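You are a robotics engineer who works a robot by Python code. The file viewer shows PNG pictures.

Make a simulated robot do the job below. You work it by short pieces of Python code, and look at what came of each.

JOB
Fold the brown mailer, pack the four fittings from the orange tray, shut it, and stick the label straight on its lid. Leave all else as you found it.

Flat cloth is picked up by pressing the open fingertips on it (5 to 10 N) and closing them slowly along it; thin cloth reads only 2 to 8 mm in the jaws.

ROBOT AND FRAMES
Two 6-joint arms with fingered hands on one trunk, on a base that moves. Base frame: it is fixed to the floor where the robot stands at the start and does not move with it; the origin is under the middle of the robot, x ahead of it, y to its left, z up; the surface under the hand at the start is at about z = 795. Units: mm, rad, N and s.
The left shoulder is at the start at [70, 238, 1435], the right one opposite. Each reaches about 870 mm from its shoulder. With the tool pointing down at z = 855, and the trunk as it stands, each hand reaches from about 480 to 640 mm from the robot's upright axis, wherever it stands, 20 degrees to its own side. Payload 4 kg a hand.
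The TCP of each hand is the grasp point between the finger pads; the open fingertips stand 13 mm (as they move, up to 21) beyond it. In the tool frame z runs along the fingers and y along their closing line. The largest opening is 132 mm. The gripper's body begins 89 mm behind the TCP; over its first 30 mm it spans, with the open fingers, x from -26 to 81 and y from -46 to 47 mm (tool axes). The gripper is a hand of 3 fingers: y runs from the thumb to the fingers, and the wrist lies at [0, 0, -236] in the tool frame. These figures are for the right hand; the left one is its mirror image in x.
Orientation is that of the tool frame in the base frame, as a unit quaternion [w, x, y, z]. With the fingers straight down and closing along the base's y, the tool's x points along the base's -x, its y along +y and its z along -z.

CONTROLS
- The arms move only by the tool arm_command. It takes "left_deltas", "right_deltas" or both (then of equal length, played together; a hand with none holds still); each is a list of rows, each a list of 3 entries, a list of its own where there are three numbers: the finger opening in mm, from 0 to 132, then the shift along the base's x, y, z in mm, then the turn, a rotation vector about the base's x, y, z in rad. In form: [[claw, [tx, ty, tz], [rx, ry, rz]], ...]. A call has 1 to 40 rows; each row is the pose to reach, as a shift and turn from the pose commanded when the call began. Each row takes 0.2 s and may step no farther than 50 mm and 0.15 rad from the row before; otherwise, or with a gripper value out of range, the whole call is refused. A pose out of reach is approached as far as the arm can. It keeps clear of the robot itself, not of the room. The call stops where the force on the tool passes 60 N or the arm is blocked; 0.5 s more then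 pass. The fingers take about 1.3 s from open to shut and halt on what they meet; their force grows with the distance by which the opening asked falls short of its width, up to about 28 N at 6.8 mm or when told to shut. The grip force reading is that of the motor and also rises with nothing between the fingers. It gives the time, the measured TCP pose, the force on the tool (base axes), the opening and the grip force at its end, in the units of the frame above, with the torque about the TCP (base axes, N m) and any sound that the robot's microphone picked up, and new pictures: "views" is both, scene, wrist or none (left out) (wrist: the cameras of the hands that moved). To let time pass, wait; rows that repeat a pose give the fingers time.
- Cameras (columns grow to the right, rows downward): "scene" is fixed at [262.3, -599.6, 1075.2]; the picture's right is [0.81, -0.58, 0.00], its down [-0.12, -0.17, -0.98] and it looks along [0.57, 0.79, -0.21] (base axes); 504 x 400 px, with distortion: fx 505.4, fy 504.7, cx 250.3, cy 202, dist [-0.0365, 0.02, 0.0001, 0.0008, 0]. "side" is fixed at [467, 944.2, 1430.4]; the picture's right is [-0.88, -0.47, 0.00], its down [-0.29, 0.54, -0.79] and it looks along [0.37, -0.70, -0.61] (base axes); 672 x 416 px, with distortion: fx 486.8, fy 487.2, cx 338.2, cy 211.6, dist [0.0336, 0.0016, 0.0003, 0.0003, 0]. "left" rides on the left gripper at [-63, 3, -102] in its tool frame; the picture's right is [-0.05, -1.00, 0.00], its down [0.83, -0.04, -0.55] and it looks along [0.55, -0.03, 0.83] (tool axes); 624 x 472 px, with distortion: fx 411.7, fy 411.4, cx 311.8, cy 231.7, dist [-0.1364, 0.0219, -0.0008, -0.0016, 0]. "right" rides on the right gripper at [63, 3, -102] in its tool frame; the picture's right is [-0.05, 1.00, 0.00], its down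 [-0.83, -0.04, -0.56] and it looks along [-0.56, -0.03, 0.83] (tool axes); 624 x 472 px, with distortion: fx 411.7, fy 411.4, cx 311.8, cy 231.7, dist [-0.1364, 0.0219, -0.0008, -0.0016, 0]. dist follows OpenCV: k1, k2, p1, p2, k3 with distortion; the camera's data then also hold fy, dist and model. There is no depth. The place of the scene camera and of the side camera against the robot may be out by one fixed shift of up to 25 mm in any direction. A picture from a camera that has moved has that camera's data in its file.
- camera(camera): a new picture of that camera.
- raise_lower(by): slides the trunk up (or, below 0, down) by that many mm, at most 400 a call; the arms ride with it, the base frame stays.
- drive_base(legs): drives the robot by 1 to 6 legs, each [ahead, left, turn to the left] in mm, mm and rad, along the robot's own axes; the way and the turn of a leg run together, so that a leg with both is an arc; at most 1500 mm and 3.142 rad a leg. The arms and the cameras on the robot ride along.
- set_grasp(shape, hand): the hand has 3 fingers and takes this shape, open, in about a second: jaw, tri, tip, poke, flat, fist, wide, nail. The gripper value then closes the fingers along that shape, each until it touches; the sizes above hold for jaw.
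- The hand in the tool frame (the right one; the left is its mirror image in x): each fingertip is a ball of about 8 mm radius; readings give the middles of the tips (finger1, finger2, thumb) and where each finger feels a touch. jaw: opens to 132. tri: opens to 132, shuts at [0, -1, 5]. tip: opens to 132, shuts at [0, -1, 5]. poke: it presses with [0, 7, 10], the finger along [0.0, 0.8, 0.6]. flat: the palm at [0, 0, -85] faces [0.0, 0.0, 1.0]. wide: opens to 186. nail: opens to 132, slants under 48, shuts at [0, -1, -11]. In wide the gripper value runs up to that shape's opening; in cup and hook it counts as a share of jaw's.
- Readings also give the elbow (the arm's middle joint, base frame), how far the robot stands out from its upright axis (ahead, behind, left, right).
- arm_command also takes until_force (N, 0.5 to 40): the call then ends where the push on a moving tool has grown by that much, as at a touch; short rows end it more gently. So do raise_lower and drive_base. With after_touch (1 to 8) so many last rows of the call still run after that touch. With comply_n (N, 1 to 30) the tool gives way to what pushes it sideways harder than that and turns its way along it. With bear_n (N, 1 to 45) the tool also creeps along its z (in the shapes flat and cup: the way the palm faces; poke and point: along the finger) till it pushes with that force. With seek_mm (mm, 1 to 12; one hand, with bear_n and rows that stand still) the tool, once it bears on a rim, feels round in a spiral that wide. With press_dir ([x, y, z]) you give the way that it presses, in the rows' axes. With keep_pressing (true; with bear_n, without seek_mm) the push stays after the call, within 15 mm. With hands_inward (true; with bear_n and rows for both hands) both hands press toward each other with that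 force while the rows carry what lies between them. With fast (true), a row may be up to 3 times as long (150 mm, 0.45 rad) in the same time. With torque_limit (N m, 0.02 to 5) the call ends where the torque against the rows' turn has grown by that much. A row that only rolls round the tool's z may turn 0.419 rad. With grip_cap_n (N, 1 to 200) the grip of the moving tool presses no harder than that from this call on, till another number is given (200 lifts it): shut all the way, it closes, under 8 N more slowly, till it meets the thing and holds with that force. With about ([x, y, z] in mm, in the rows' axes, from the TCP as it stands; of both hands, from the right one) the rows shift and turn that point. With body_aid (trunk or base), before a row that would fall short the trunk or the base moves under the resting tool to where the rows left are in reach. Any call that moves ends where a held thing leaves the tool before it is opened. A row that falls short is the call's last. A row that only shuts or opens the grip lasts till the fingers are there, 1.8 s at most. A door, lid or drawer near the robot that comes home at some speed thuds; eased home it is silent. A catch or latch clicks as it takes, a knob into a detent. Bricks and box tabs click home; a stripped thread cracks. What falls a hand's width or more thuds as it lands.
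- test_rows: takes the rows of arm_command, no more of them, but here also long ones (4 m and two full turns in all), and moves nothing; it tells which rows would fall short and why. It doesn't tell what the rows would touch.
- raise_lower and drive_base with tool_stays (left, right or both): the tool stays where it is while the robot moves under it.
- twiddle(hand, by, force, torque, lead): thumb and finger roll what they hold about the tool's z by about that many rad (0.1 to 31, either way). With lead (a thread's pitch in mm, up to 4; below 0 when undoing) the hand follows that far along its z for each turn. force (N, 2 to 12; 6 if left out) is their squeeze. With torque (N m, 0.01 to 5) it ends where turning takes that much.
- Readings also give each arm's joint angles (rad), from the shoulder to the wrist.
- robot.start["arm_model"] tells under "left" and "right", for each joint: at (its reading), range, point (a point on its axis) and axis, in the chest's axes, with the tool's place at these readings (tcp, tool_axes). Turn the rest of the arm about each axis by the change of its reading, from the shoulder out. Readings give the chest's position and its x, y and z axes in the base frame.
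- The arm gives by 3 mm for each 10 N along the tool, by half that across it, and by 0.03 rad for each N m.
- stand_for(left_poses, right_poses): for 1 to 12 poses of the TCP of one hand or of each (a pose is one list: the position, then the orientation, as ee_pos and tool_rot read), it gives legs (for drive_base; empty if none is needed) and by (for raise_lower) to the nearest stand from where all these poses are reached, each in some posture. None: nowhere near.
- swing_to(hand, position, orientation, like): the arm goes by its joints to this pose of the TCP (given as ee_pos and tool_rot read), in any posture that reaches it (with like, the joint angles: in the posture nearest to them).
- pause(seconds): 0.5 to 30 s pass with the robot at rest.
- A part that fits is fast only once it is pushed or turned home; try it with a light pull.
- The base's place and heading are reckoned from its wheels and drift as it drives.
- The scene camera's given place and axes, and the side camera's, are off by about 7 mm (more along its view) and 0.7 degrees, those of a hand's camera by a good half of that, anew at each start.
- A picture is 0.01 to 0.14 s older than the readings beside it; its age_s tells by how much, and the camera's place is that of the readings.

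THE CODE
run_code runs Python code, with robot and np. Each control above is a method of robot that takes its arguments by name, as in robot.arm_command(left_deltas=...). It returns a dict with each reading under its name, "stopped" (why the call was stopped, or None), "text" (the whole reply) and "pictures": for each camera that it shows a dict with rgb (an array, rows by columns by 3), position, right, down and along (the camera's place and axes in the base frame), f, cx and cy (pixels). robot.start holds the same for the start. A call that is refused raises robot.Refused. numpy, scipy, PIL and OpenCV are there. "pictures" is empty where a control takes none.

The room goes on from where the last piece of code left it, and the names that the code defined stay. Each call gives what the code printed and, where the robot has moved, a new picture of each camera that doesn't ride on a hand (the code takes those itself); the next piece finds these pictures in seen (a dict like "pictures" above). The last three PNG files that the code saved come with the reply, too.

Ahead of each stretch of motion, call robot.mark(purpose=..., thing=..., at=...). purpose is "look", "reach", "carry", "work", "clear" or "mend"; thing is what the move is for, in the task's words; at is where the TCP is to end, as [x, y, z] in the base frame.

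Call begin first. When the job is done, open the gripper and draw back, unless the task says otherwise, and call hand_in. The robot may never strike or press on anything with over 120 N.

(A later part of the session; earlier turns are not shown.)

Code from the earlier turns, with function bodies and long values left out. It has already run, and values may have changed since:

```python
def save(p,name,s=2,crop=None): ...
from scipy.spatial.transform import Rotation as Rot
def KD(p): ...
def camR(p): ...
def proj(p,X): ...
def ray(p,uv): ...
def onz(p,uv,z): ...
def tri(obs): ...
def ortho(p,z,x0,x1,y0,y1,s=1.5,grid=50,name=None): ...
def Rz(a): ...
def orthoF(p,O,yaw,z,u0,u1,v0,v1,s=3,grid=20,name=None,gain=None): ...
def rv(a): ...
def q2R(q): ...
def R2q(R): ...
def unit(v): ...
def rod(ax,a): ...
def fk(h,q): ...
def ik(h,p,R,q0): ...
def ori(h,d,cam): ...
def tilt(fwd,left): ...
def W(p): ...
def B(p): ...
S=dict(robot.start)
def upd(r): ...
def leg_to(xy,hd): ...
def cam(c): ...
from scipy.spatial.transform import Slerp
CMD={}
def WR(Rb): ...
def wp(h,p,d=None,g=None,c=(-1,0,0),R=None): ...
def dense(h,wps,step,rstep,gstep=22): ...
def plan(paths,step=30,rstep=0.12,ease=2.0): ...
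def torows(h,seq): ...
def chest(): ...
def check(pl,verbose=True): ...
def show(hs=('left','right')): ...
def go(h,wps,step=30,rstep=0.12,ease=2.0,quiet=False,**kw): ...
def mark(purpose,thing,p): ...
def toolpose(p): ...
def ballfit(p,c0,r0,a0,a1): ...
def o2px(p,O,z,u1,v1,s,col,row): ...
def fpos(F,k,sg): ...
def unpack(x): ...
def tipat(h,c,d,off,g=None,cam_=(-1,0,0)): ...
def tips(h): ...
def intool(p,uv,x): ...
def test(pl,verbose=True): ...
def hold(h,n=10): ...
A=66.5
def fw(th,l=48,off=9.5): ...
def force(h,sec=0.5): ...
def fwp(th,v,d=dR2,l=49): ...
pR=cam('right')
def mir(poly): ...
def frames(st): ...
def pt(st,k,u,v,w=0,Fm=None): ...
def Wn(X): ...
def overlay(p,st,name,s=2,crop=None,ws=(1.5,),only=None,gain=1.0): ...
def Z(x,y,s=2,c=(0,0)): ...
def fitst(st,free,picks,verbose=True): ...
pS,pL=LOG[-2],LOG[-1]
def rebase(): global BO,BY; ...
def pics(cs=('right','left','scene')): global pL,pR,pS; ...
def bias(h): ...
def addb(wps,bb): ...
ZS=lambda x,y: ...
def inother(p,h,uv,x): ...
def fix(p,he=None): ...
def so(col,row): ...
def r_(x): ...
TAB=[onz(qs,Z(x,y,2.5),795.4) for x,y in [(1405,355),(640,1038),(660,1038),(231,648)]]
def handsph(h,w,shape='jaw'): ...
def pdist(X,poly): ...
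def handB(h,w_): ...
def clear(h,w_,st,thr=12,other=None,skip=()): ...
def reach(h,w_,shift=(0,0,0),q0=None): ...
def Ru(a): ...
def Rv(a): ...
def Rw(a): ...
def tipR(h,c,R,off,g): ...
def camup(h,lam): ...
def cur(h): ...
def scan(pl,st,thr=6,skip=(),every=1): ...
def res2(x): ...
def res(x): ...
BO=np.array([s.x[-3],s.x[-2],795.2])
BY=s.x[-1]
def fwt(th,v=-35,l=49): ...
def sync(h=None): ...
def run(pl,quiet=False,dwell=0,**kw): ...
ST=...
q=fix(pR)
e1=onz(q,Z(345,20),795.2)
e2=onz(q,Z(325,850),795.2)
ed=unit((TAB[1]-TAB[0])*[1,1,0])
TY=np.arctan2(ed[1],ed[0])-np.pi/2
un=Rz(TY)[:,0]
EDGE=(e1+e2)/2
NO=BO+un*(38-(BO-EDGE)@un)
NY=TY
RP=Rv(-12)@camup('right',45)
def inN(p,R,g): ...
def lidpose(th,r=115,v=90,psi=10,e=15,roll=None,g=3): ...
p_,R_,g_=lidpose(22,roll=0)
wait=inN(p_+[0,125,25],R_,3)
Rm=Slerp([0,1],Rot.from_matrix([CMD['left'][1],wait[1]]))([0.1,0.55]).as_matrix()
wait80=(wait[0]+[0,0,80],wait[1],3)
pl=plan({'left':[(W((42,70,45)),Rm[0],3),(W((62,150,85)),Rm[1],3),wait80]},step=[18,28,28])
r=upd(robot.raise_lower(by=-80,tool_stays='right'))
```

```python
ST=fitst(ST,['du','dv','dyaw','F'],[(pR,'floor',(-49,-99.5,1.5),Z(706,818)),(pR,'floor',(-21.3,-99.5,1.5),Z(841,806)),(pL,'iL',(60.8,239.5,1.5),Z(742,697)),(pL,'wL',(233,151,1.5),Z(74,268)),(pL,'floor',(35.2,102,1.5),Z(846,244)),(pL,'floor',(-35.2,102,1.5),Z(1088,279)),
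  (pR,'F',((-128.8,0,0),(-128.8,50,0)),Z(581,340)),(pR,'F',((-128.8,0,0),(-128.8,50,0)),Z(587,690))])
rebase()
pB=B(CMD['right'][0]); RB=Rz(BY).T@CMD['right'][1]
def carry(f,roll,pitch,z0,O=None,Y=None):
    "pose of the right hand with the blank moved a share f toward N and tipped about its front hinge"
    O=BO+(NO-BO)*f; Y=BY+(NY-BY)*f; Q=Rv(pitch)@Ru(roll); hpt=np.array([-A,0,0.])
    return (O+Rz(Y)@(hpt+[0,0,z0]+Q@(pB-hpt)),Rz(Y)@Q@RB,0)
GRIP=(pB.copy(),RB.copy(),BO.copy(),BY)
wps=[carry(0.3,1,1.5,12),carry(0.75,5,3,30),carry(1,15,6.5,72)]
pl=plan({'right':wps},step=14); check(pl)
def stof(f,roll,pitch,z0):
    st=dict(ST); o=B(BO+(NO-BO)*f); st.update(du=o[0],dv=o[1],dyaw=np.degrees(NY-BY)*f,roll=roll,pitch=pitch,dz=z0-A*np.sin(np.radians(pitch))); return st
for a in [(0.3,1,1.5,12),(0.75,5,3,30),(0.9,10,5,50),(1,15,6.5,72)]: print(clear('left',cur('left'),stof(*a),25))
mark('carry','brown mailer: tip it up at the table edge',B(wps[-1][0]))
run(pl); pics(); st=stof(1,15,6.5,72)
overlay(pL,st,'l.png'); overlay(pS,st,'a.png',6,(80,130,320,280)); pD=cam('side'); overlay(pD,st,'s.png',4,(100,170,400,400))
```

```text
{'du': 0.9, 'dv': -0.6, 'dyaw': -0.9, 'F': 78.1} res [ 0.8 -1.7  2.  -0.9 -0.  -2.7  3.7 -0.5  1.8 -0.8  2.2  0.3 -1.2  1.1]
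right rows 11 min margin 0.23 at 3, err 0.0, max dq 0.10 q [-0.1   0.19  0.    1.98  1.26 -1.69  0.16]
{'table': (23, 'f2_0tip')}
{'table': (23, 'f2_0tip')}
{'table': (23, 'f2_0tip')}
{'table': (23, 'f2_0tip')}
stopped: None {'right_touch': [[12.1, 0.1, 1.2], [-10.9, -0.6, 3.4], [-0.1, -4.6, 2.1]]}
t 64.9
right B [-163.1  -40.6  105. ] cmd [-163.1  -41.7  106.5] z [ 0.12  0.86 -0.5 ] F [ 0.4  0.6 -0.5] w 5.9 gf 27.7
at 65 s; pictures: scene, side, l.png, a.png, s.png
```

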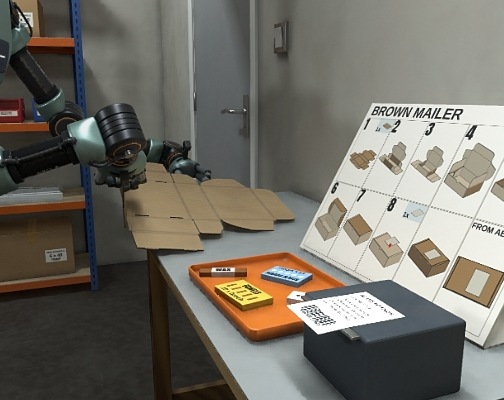

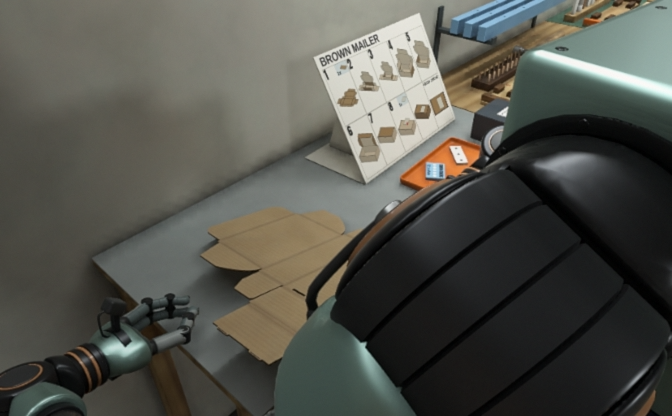

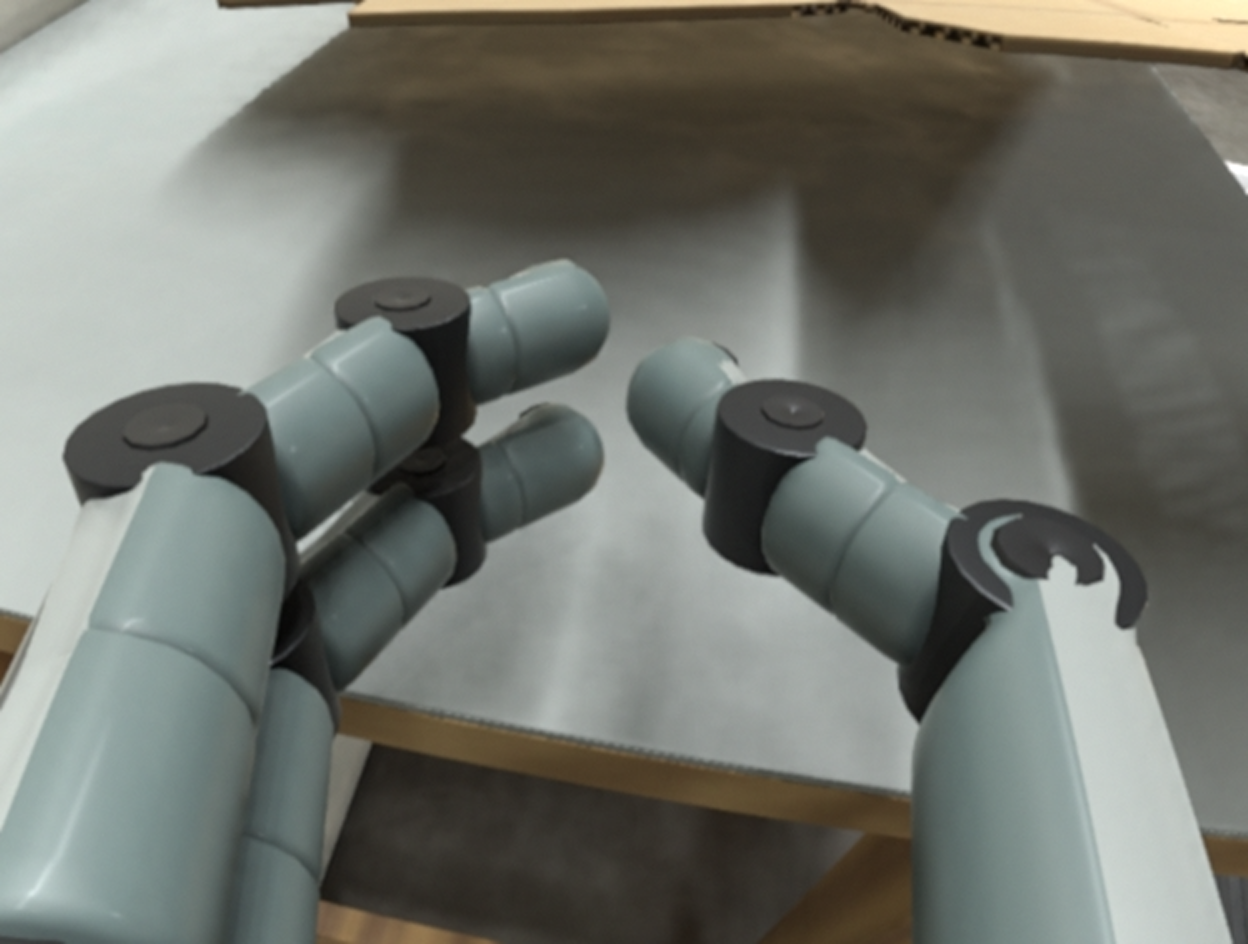

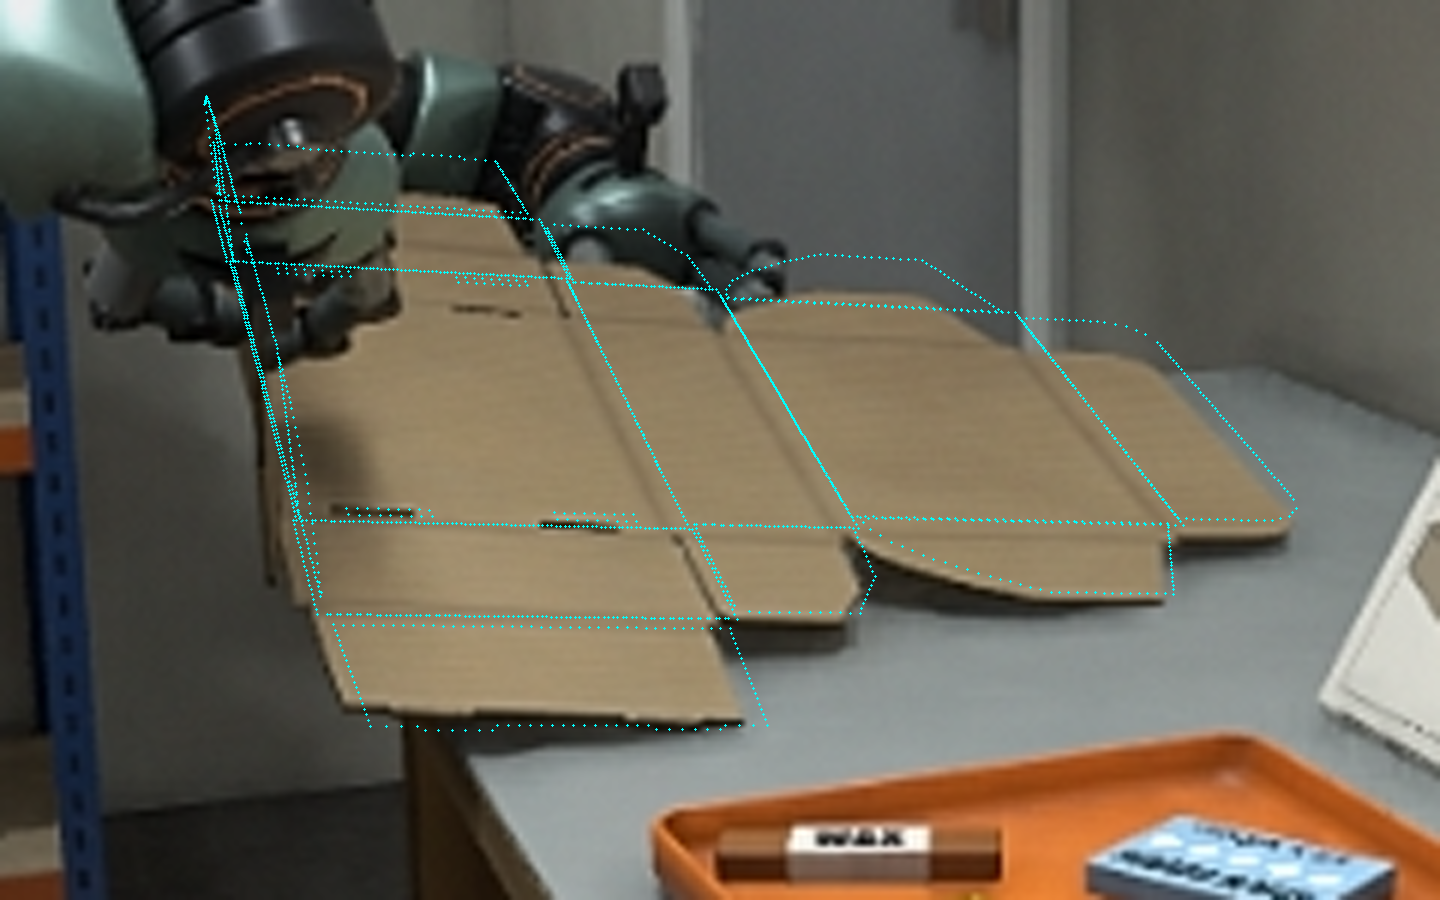

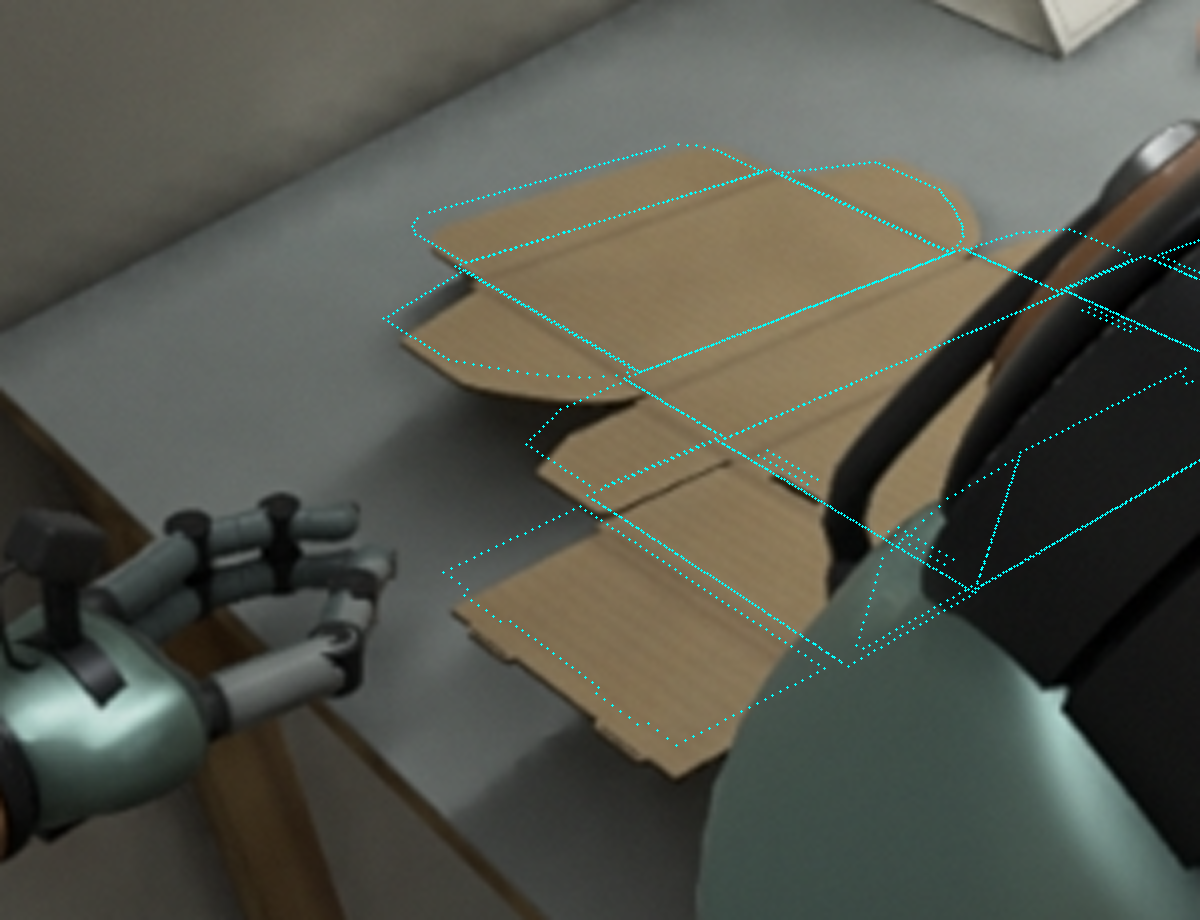

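```python
ZD=lambda x,y:Z(x,y,4,(100,170)); Z6=lambda x,y:Z(x,y,6,(80,130))
st=fitst(st,['du','dv','dyaw','dz','roll','pitch','Bk','lid'],[(pD,'wL',(233,151,1.5),ZD(401,340)),(pD,'iL',(60.8,239.5,1.5),ZD(452,610)),(pD,'iL',(-60.8,239.5,1.5),ZD(680,777)),(pD,'eBL',(111.6,167.5,1.5),ZD(537,468)),
 (pS,'wR',(233,-151,1.5),Z6(1165,598)),(pS,'floor',(35.2,-102,1.5),Z6(580,526)),(pS,'floor',(-35.2,-102,1.5),Z6(372,511)),(pS,'floor',(35.2,102,1.5),Z6(487,312)),(pL,'wL',(233,151,1.5),Z(352,14)),(pS,'lid',(129,97,1.5),Z6(722,330))])
print('wing edge',pt(st,'wL',190,151).round(),pt(st,'lid',180,95).round(),'N',B(NO).round(1),np.degrees(NY-BY))
p_,R_,g_=lidpose(22.5,roll=0)
pl=plan({'left':[inN(p_+[-8,75,3],R_,3),inN(p_,R_,3)]},step=20); check(pl); scan(pl,st,thr=15)
```

```text
{'du': -92.8, 'dv': 2.8, 'dyaw': -3.5, 'dz': 58.8, 'roll': 12.0, 'pitch': 8.7, 'Bk': 3.6, 'lid': -1.7} res [-0.5 -0.1 -0.6 -0.1 -1.8  0.1 -0.5  0.5  1.   0.3  1.1 -0.1  1.2  0.2
  0.7  0.   4.9 -0.1  0.  -0.4]
wing edge [107. 140.  69.] [93. 86. 58.] N [-90.3   4.8   0. ] -2.6728783402917378
left rows 9 min margin 0.54 at 0, err 0.0, max dq 0.04 q [ 0.39  0.15  0.    0.92  1.51 -1.3  -0.2 ]
left clear: {'table': (6, 'f2_0tip', 5), 'wL': (4, 'f1_2', 8), 'lid': (11, 'f1_0', 8)}
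at 65 s; pictures: none, as the robot has not moved
```

```python
mark('reach','brown mailer: under the lid',B(pl['left'][-1][0]))
run(pl)
wps=[carry(1,6,-1,28),carry(1,0.5,-8,-2.5)]
pl=plan({'right':wps},step=10); check(pl)
mark('carry','brown mailer: set it down',B(wps[-1][0]))
run(pl,dwell=1); pics(); pD=cam('side')
BO=NO.copy(); BY=NY; ST.update(du=0,dv=0,dyaw=0); st=dict(ST); st.update(pitch=-8,dz=6,Bk=5)
overlay(pL,st,'l.png'); overlay(pS,st,'a.png',6,(80,130,320,280)); overlay(pR,st,'r.png')
```

```text
stopped: None {'right_touch': [[12.0, -1.0, 1.4], [-10.9, -1.0, 2.9], [-0.5, -4.7, 2.5]]}
t 67.1
left B [80.3 91.3 26.2] cmd [79.7 92.7 26.3] z [ 0.12 -0.96 -0.26] F [-0.5  0.1 -0.1] w 2.8 gf 0.2
right rows 9 min margin 0.32 at 0, err 0.0, max dq 0.07 q [-0.27  0.02  0.    2.06  0.84 -1.58 -0.2 ]
stopped: None {'left_touch': [None, None, [-10.0, -40.7, -63.6]], 'right_touch': [[11.6, -1.1, 1.7], [-11.4, -1.0, 3.6], [-0.2, -4.0, 1.8]]}
t 69.4
right B [-174.9  -31.8   42. ] cmd [-172.8  -31.1   41.2] z [ 0.26  0.7  -0.67] F [ 0.1  0.7 -0.2] w 6.3 gf 28.0
at 69 s; pictures: scene, side, l.png, a.png, r.png
```

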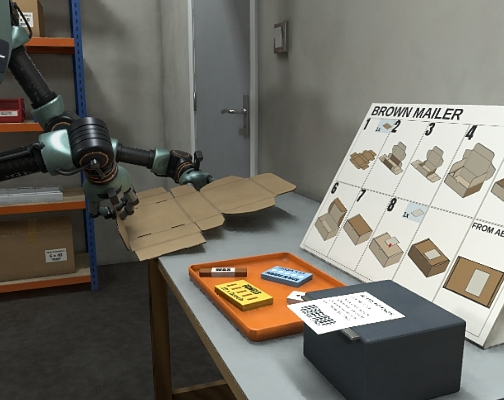

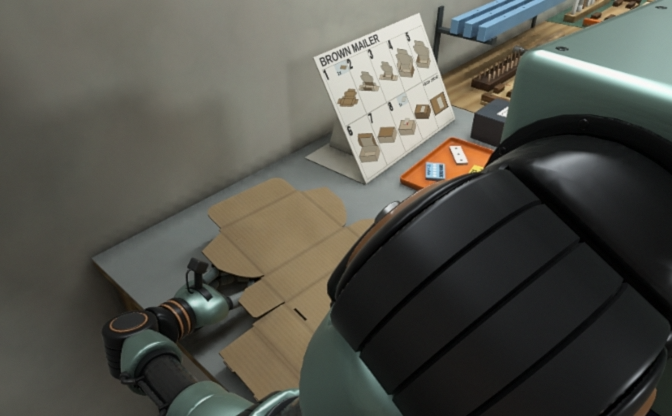

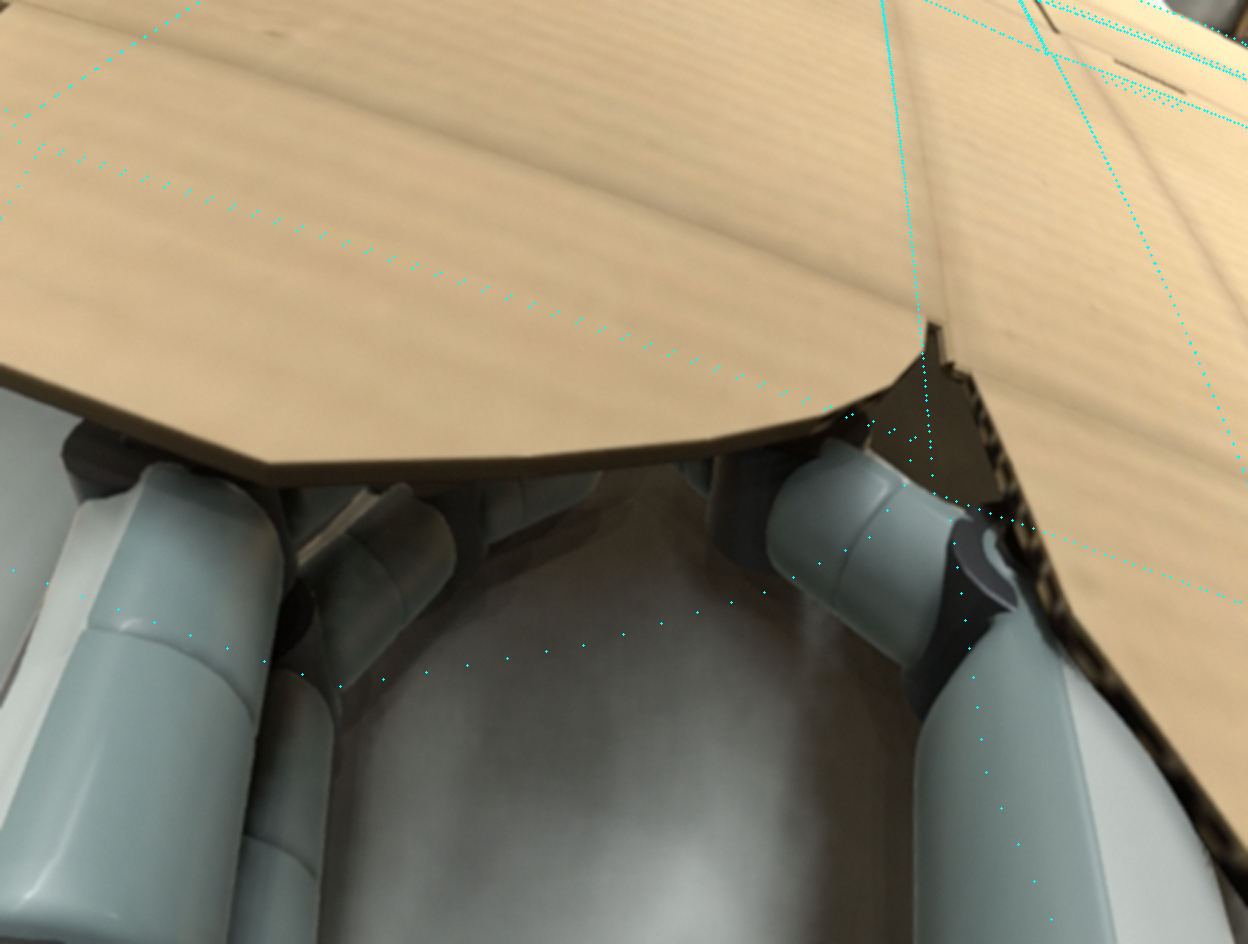

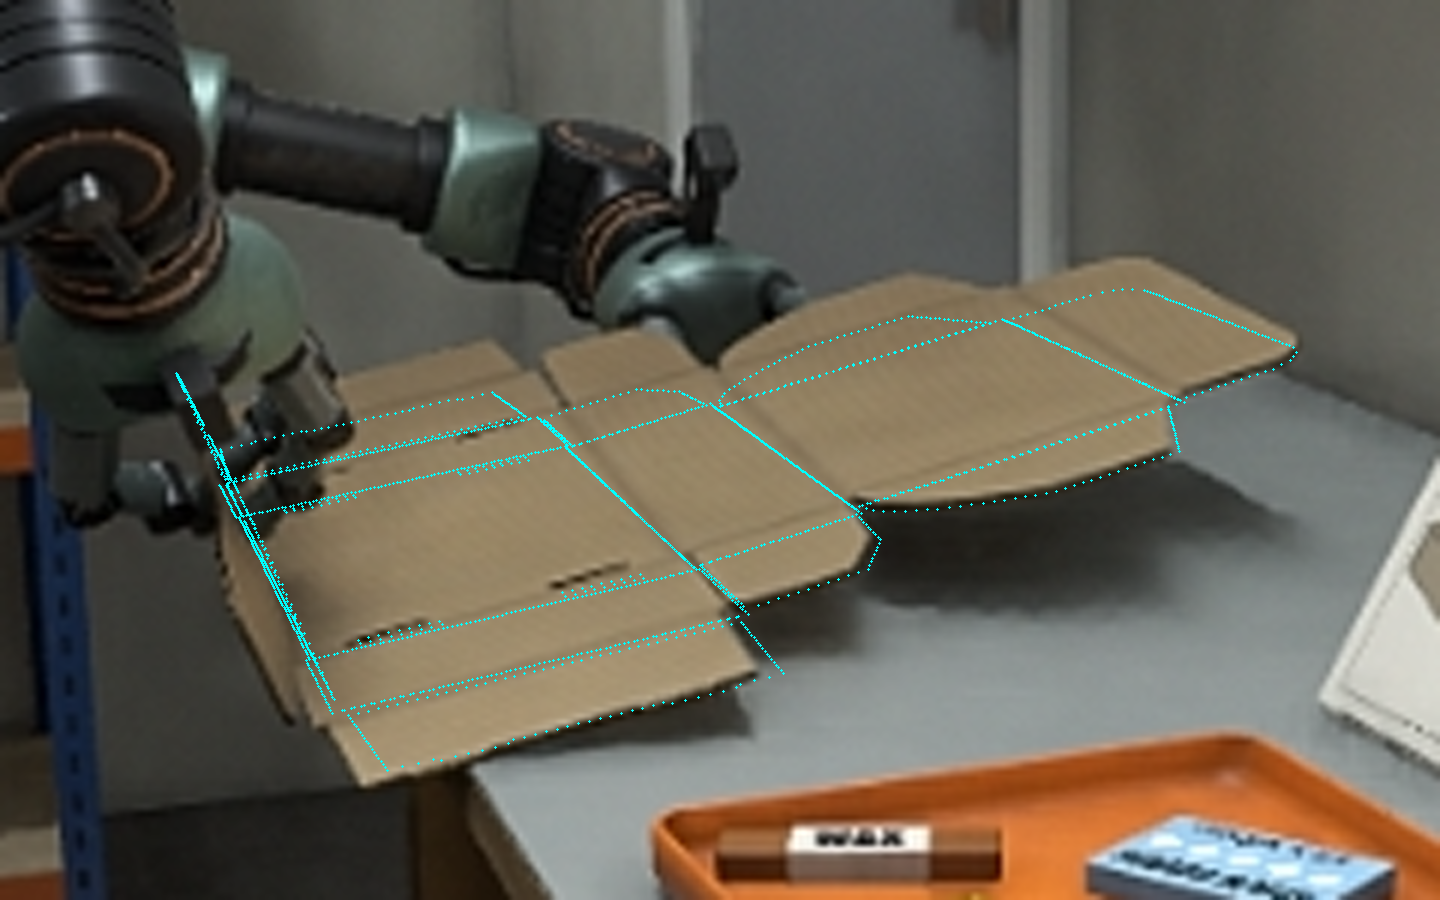

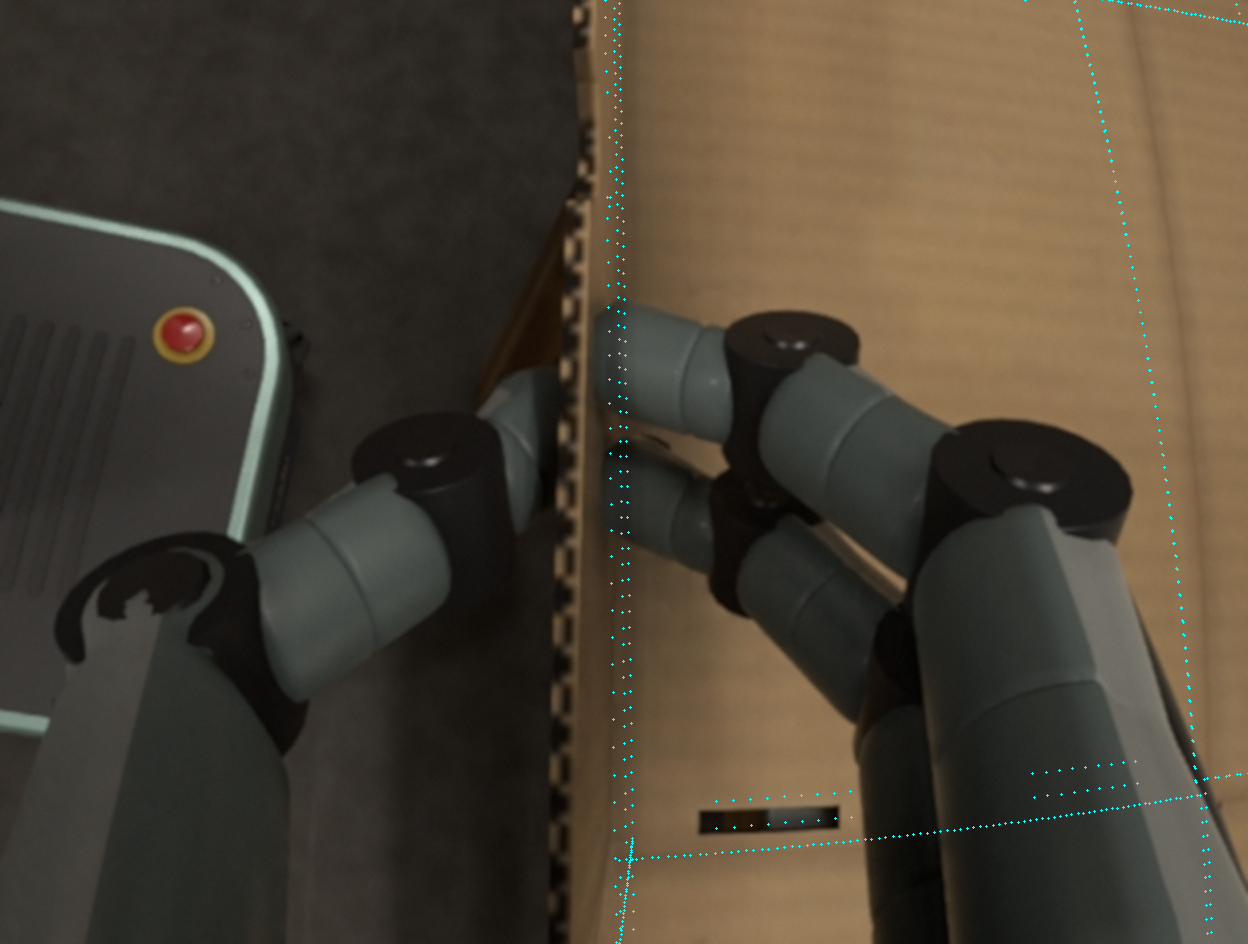

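```python
st=fitst(st,['du','dv','dyaw','dz','roll','pitch','Bk','lid'],[(pS,'iR',(60.8,-239.5,1.5),Z6(757,675)),(pS,'iR',(-60.8,-239.5,1.5),Z6(366,783)),(pS,'wR',(233,-151,1.5),Z6(1172,447)),(pS,'floor',(35.2,-102,1.5),Z6(588,576)),(pS,'floor',(35.2,102,1.5),Z6(487,432)),(pS,'lid',(129,97,1.5),Z6(720,368)),
 (pR,'floor',(-49,-99.5,1.5),Z(699,811)),(pR,'floor',(-21.3,-99.5,1.5),Z(839,806)),(pR,'floor',((66.5,0,1.5),(66.5,50,1.5)),Z(1140,130)),(pR,'floor',((66.5,0,1.5),(66.5,50,1.5)),Z(1180,400)),(pL,'lid',(131,96.5,1.5),Z(931,322))])
for k,u,v in [('floor',-38,109),('floor',-38,-109),('oR',-30,-160),('oR',15,-160)]: print(pt(st,k,u,v,-1.5).round(1))
RH=Rv(-10.5)@camup('right',50); gH=27
def holdR(dz=0,u=14,v=-160): return tipR('right',(u,v,11+dz),RH,(-12,gH/2+8.3,4.5),gH)
w_=holdR(); X,r,nm=handB('right',w_); print({n:X[i].round(1) for i,n in enumerate(nm) if 'tip' in n},reach('right',w_))
for bk,ld in [(100,20),(120,22),(140,22)]:
    s2=dict(ST); s2.update(Bk=bk,lid=ld); print(bk,clear('right',w_,s2,6))
```

```text
{'du': -1.2, 'dv': -2.7, 'dyaw': -2.0, 'dz': 12.6, 'roll': 1.7, 'pitch': -10.0, 'Bk': 4.2, 'lid': -1.8} res [ 0.1  0.2 -1.5  0.1  0.5 -0.   0.5 -0.   1.9  1.5  0.4  1.9  0.1 -0.3
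  0.   0.3 -0.6  0.1  0.3  0.1]
[-34.7 107.7   9.3]
[ -41.9 -110.1    2.7]
[ -35.7 -161.4    2.6]
[   8.6 -163.1   10.3]
{'f1_0tip': array([  10.6, -144.7,   29.2]), 'f2_0tip': array([  14. , -160.2,   11.1]), 'th_0tip': array([ -30.6, -152.4,   12.2])} ([0.08, 0.33, 0.0, 1.55, 1.22, -1.6, -0.19], 0, np.float64(0.4))
100 {'oR': (0, 'f2_0tip'), 'table': (3, 'f2_0tip')}
120 {'oR': (0, 'f2_0tip'), 'table': (3, 'f2_0tip')}
140 {'eBR': (0, 'f2_1'), 'oR': (0, 'f2_0tip'), 'table': (3, 'f2_0tip')}
at 69 s; pictures: none, as the robot has not moved
```

```python
p0_=CMD['right'][0]; Q=Rz(np.radians(2.0)); c0=W((-1.2,-2.7,0))
p1=c0+Q@(p0_-c0)+Rz(BY)@[1.5,2.7,-4]
pl=plan({'right':[(p1,Q@CMD['right'][1],0)]},step=4)
run(pl,quiet=True)
mark('reach','brown mailer: hold the right side panel',B(holdR(0,17)[0]))
p,R,_=CMD['right']
wps=[(p,R,22),(p+Rz(BY)@[-6,-10,42],R,27),(p+Rz(BY)@[20,-55,52],None,27),holdR(42,12,-152),holdR(13,17)]
pl=plan({'right':wps},step=[20,20,20,20,12]); check(pl); s2=dict(st); s2.update(du=0,dv=0,dyaw=0,dz=8); scan({'right':pl['right'][4:]},s2,thr=5)
run(pl)
mark('work','brown mailer: hold the side panel down',B(holdR(0,17)[0]))
pl=plan({'right':[holdR(1,17)]},step=5); run(pl)
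hold('right',22); print(tips('right'))
pics(); pD=cam('side'); st=dict(ST); st.update(Bk=22)
overlay(pL,st,'l.png'); overlay(pS,st,'a.png',6,(80,130,320,280)); overlay(pR,st,'r.png')
```

```text
stopped: None {'left_touch': [None, None, [-9.1, -40.2, -64.8]], 'right_touch': [[11.7, -1.1, 1.9], [-10.7, -1.2, 3.5], [0.3, -4.5, 2.0]]}
right rows 15 min margin 0.35 at 3, err 0.0, max dq 0.11 q [ 0.09  0.34  0.    1.57  1.23 -1.62 -0.15]
right clear: {}
stopped: None {'left_touch': [None, None, [-10.4, -38.6, -62.0]]}
t 74.8
right B [  -4.8 -157.8   30.6] cmd [  -6.6 -155.7   31.9] z [ 0.11  0.77 -0.63] F [ 0.5 -0.7  0.3] w 27.4 gf 0.0
stopped: None {'left_touch': [[-21.3, 36.9, -47.4], None, None], 'right_touch': [None, [-16.2, 21.0, 14.5], [-5.4, -24.4, 14.2]]}
t 76.2
right B [  -6.9 -154.8   21.5] cmd [  -6.6 -155.7   19.9] z [ 0.12  0.76 -0.63] F [-0.1 -1.2  4.8] w 27.4 gf 0.0
{'left_mean force': [0.13, 0.12, -0.98], 'left_touch': [[-19.3, 9.8, 2.6], None, None], 'right_mean force': [-1.91, -0.8, 14.71], 'right_still pressing with': 22, 'right_touch': [None, [-16.0, 22.2, 15.1], [-5.7, -24.3, 14.1]]} None
right B [  -5.7 -154.1   20.3] cmd [  -5.1 -152.2   15.7] z [ 0.12  0.77 -0.63] F [-2.5 -1.6 21.4] w 27.8 gf 0.1
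[[  15.2 -142.5   30.6]
 [  18.1 -157.8   12.5]
 [ -27.  -151.1   13.1]]
at 77 s; pictures: scene, side, l.png, a.png, r.png
```

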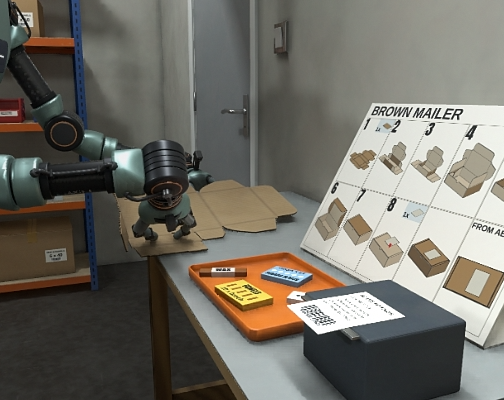

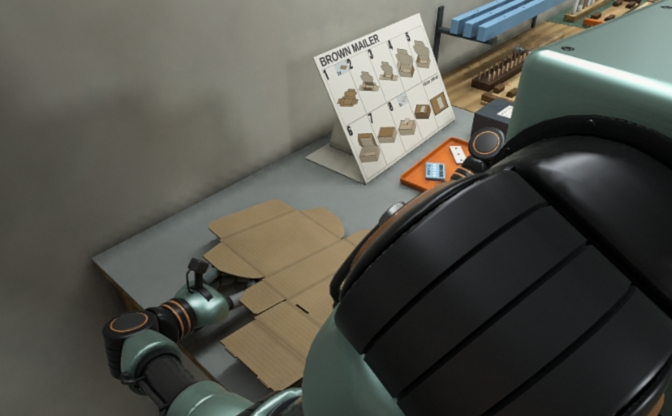

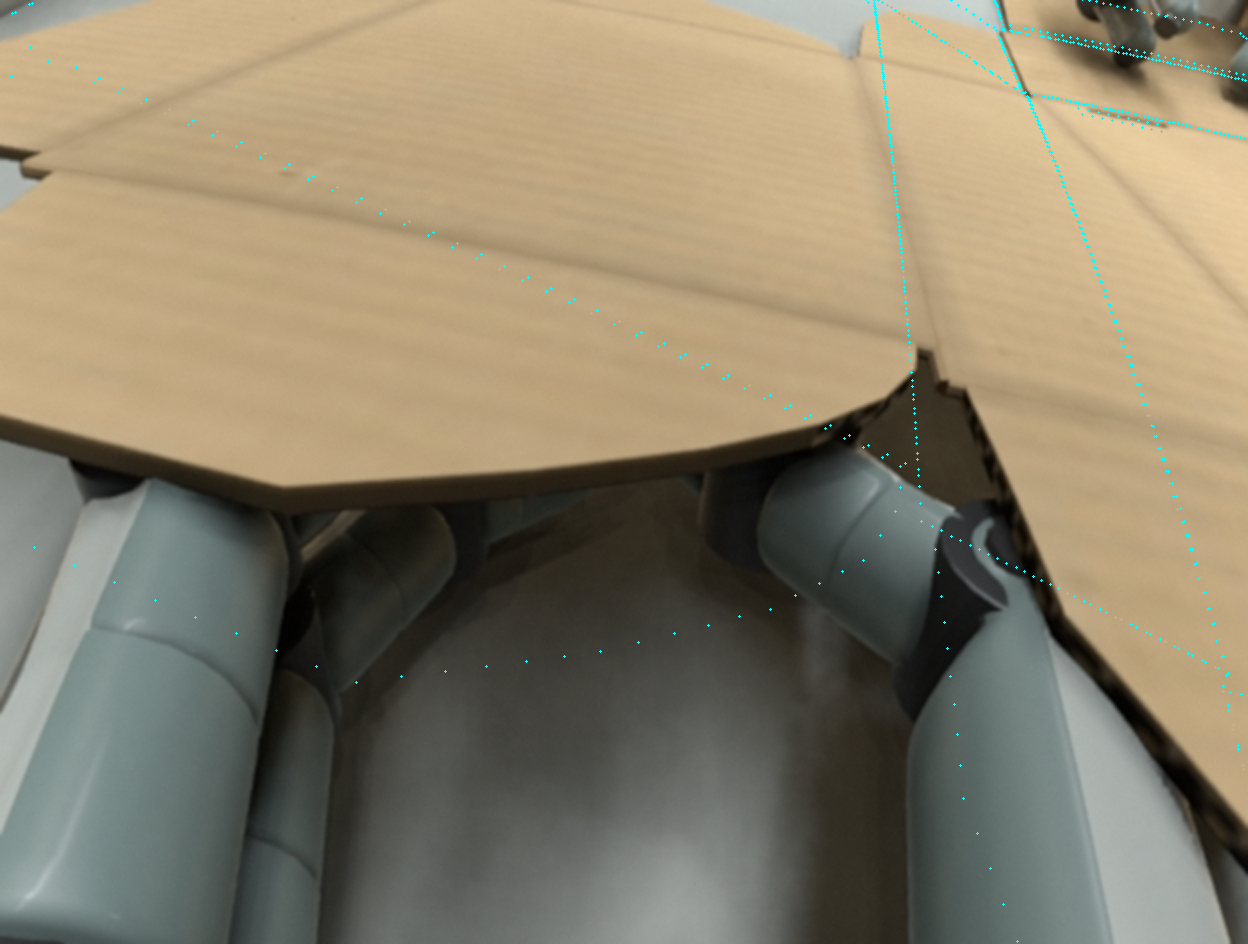

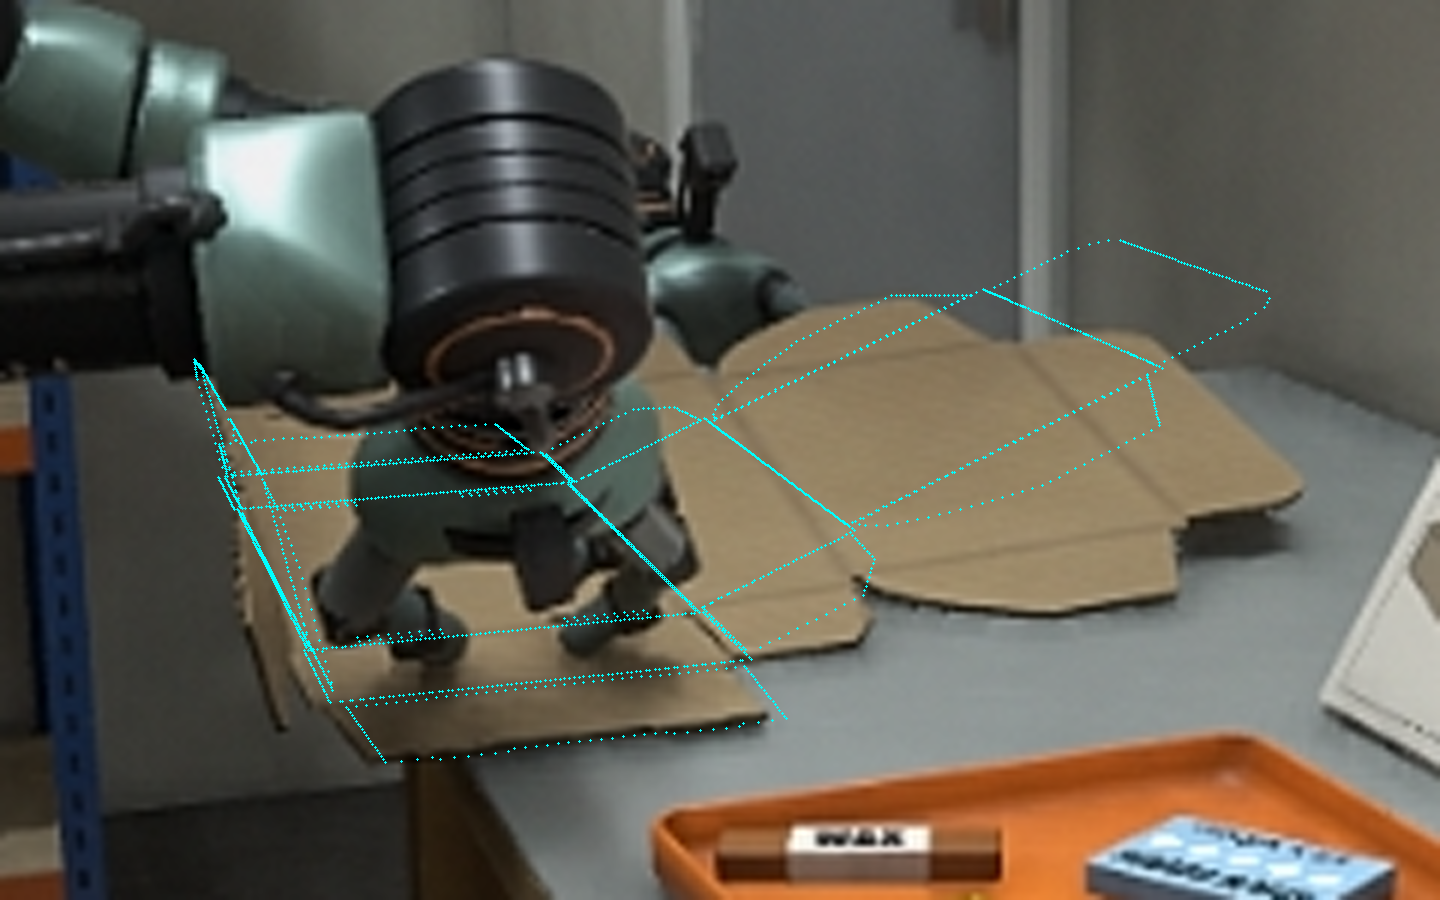

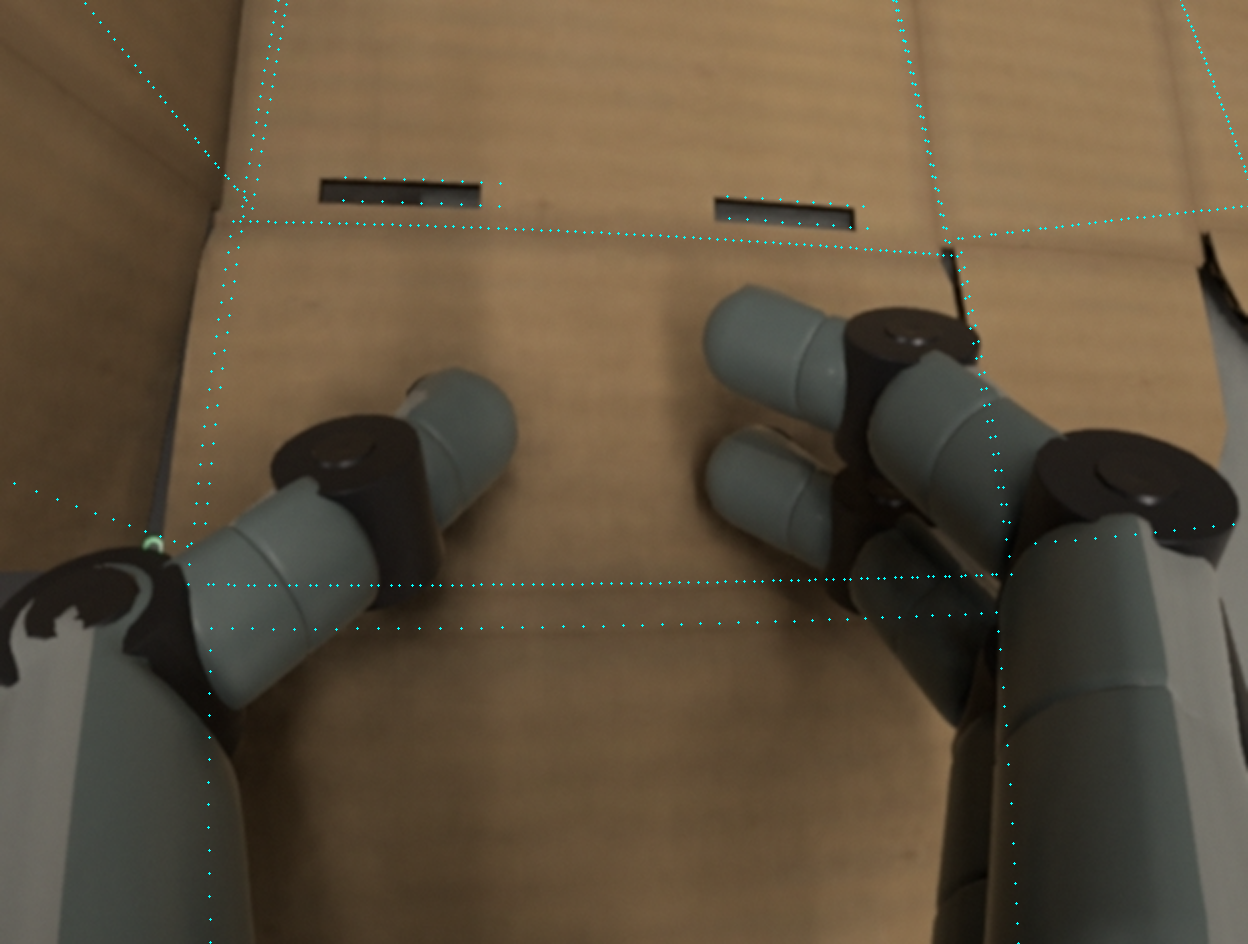

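```python
st=fitst(dict(st,roll=10,Bk=4,dz=19),['du','dv','dyaw','roll','dz'],[(pS,'floor',(66.5,-109,1.5),Z6(692,612)),(pR,'floor',(-49,-99.5,1.5),Z(320,180)),(pR,'floor',(-21.3,-99.5,1.5),Z(480,184)),(pR,'floor',(21.3,-99.5,1.5),Z(715,197)),(pR,'floor',(49,-99.5,1.5),Z(854,208)),(pL,'floor',(35.2,-102,1.5),Z(1128,118)),(pL,'lid',(131,96.5,1.5),Z(920,349))])
ST.update(du=st['du'],dv=st['dv'],dyaw=st['dyaw']); rebase()
print('edge u at v=0',round((EDGE-BO)@Rz(NY)[:,0],1),'yaw to table',np.degrees(BY-NY))
pl=plan({'right':[holdR(22,19,-150),holdR(28,21,-95),holdR(18,21,-72),holdR(2,21,-68)]},step=[12,18,12,6]); check(pl)
s2=dict(ST,pitch=-10,roll=2,dz=8,Bk=4); scan({'right':pl['right'][2:-4]},s2,thr=5)
mark('mend','brown mailer: hold the floor itself',B(pl['right'][-1][0]))
run(pl); hold('right',22); print(tips('right'))
pics(); pD=cam('side'); st=dict(ST); st.update(Bk=22)
overlay(pL,st,'l.png'); overlay(pS,st,'a.png',6,(80,130,320,280)); overlay(pR,st,'r.png')
```

```text
{'du': -3.0, 'dv': -3.0, 'dyaw': -0.2, 'roll': 9.6, 'dz': 18.6} res [-0.1  0.2  1.7 -0.7  0.6  0.1 -0.7  0.4 -0.6  0.3  0.8 -2.   0.1  0. ]
edge u at v=0 -35.0 yaw to table -0.1652117108713724
right rows 13 min margin 0.34 at 7, err 0.0, max dq 0.06 q [ 0.05  0.09  0.    1.64  0.98 -1.63 -0.12]
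right clear: {}
stopped: None {'left_touch': [None, None, [-9.2, -44.5, -38.8]], 'right_touch': [None, [-15.6, 17.9, 12.9], None]}
t 80.2
right B [ -1.4 -66.3  22.7] cmd [ -2.6 -63.7  20.9] z [ 0.13  0.76 -0.63] F [ 2.3 -2.6 15.7] w 24.8 gf 0.1
{'left_mean force': [0.51, 1.11, -4.58], 'left_touch': [None, None, [-8.6, -30.1, -23.5]], 'right_mean force': [-0.27, -5.33, 21.65], 'right_still pressing with': 22, 'right_touch': [None, [-16.3, 17.6, 13.5], [-5.1, -20.4, 13.9]]} None
right B [ -1.1 -68.1  25.7] cmd [ -0.9 -65.3  20.7] z [ 0.13  0.77 -0.63] F [ 1.1 -5.3 22.3] w 24.7 gf 0.0
[[ 19.5 -56.9  36.9]
 [ 20.3 -72.1  17.3]
 [-19.4 -66.6  20. ]]
at 81 s; pictures: scene, side, l.png, a.png, r.png
```

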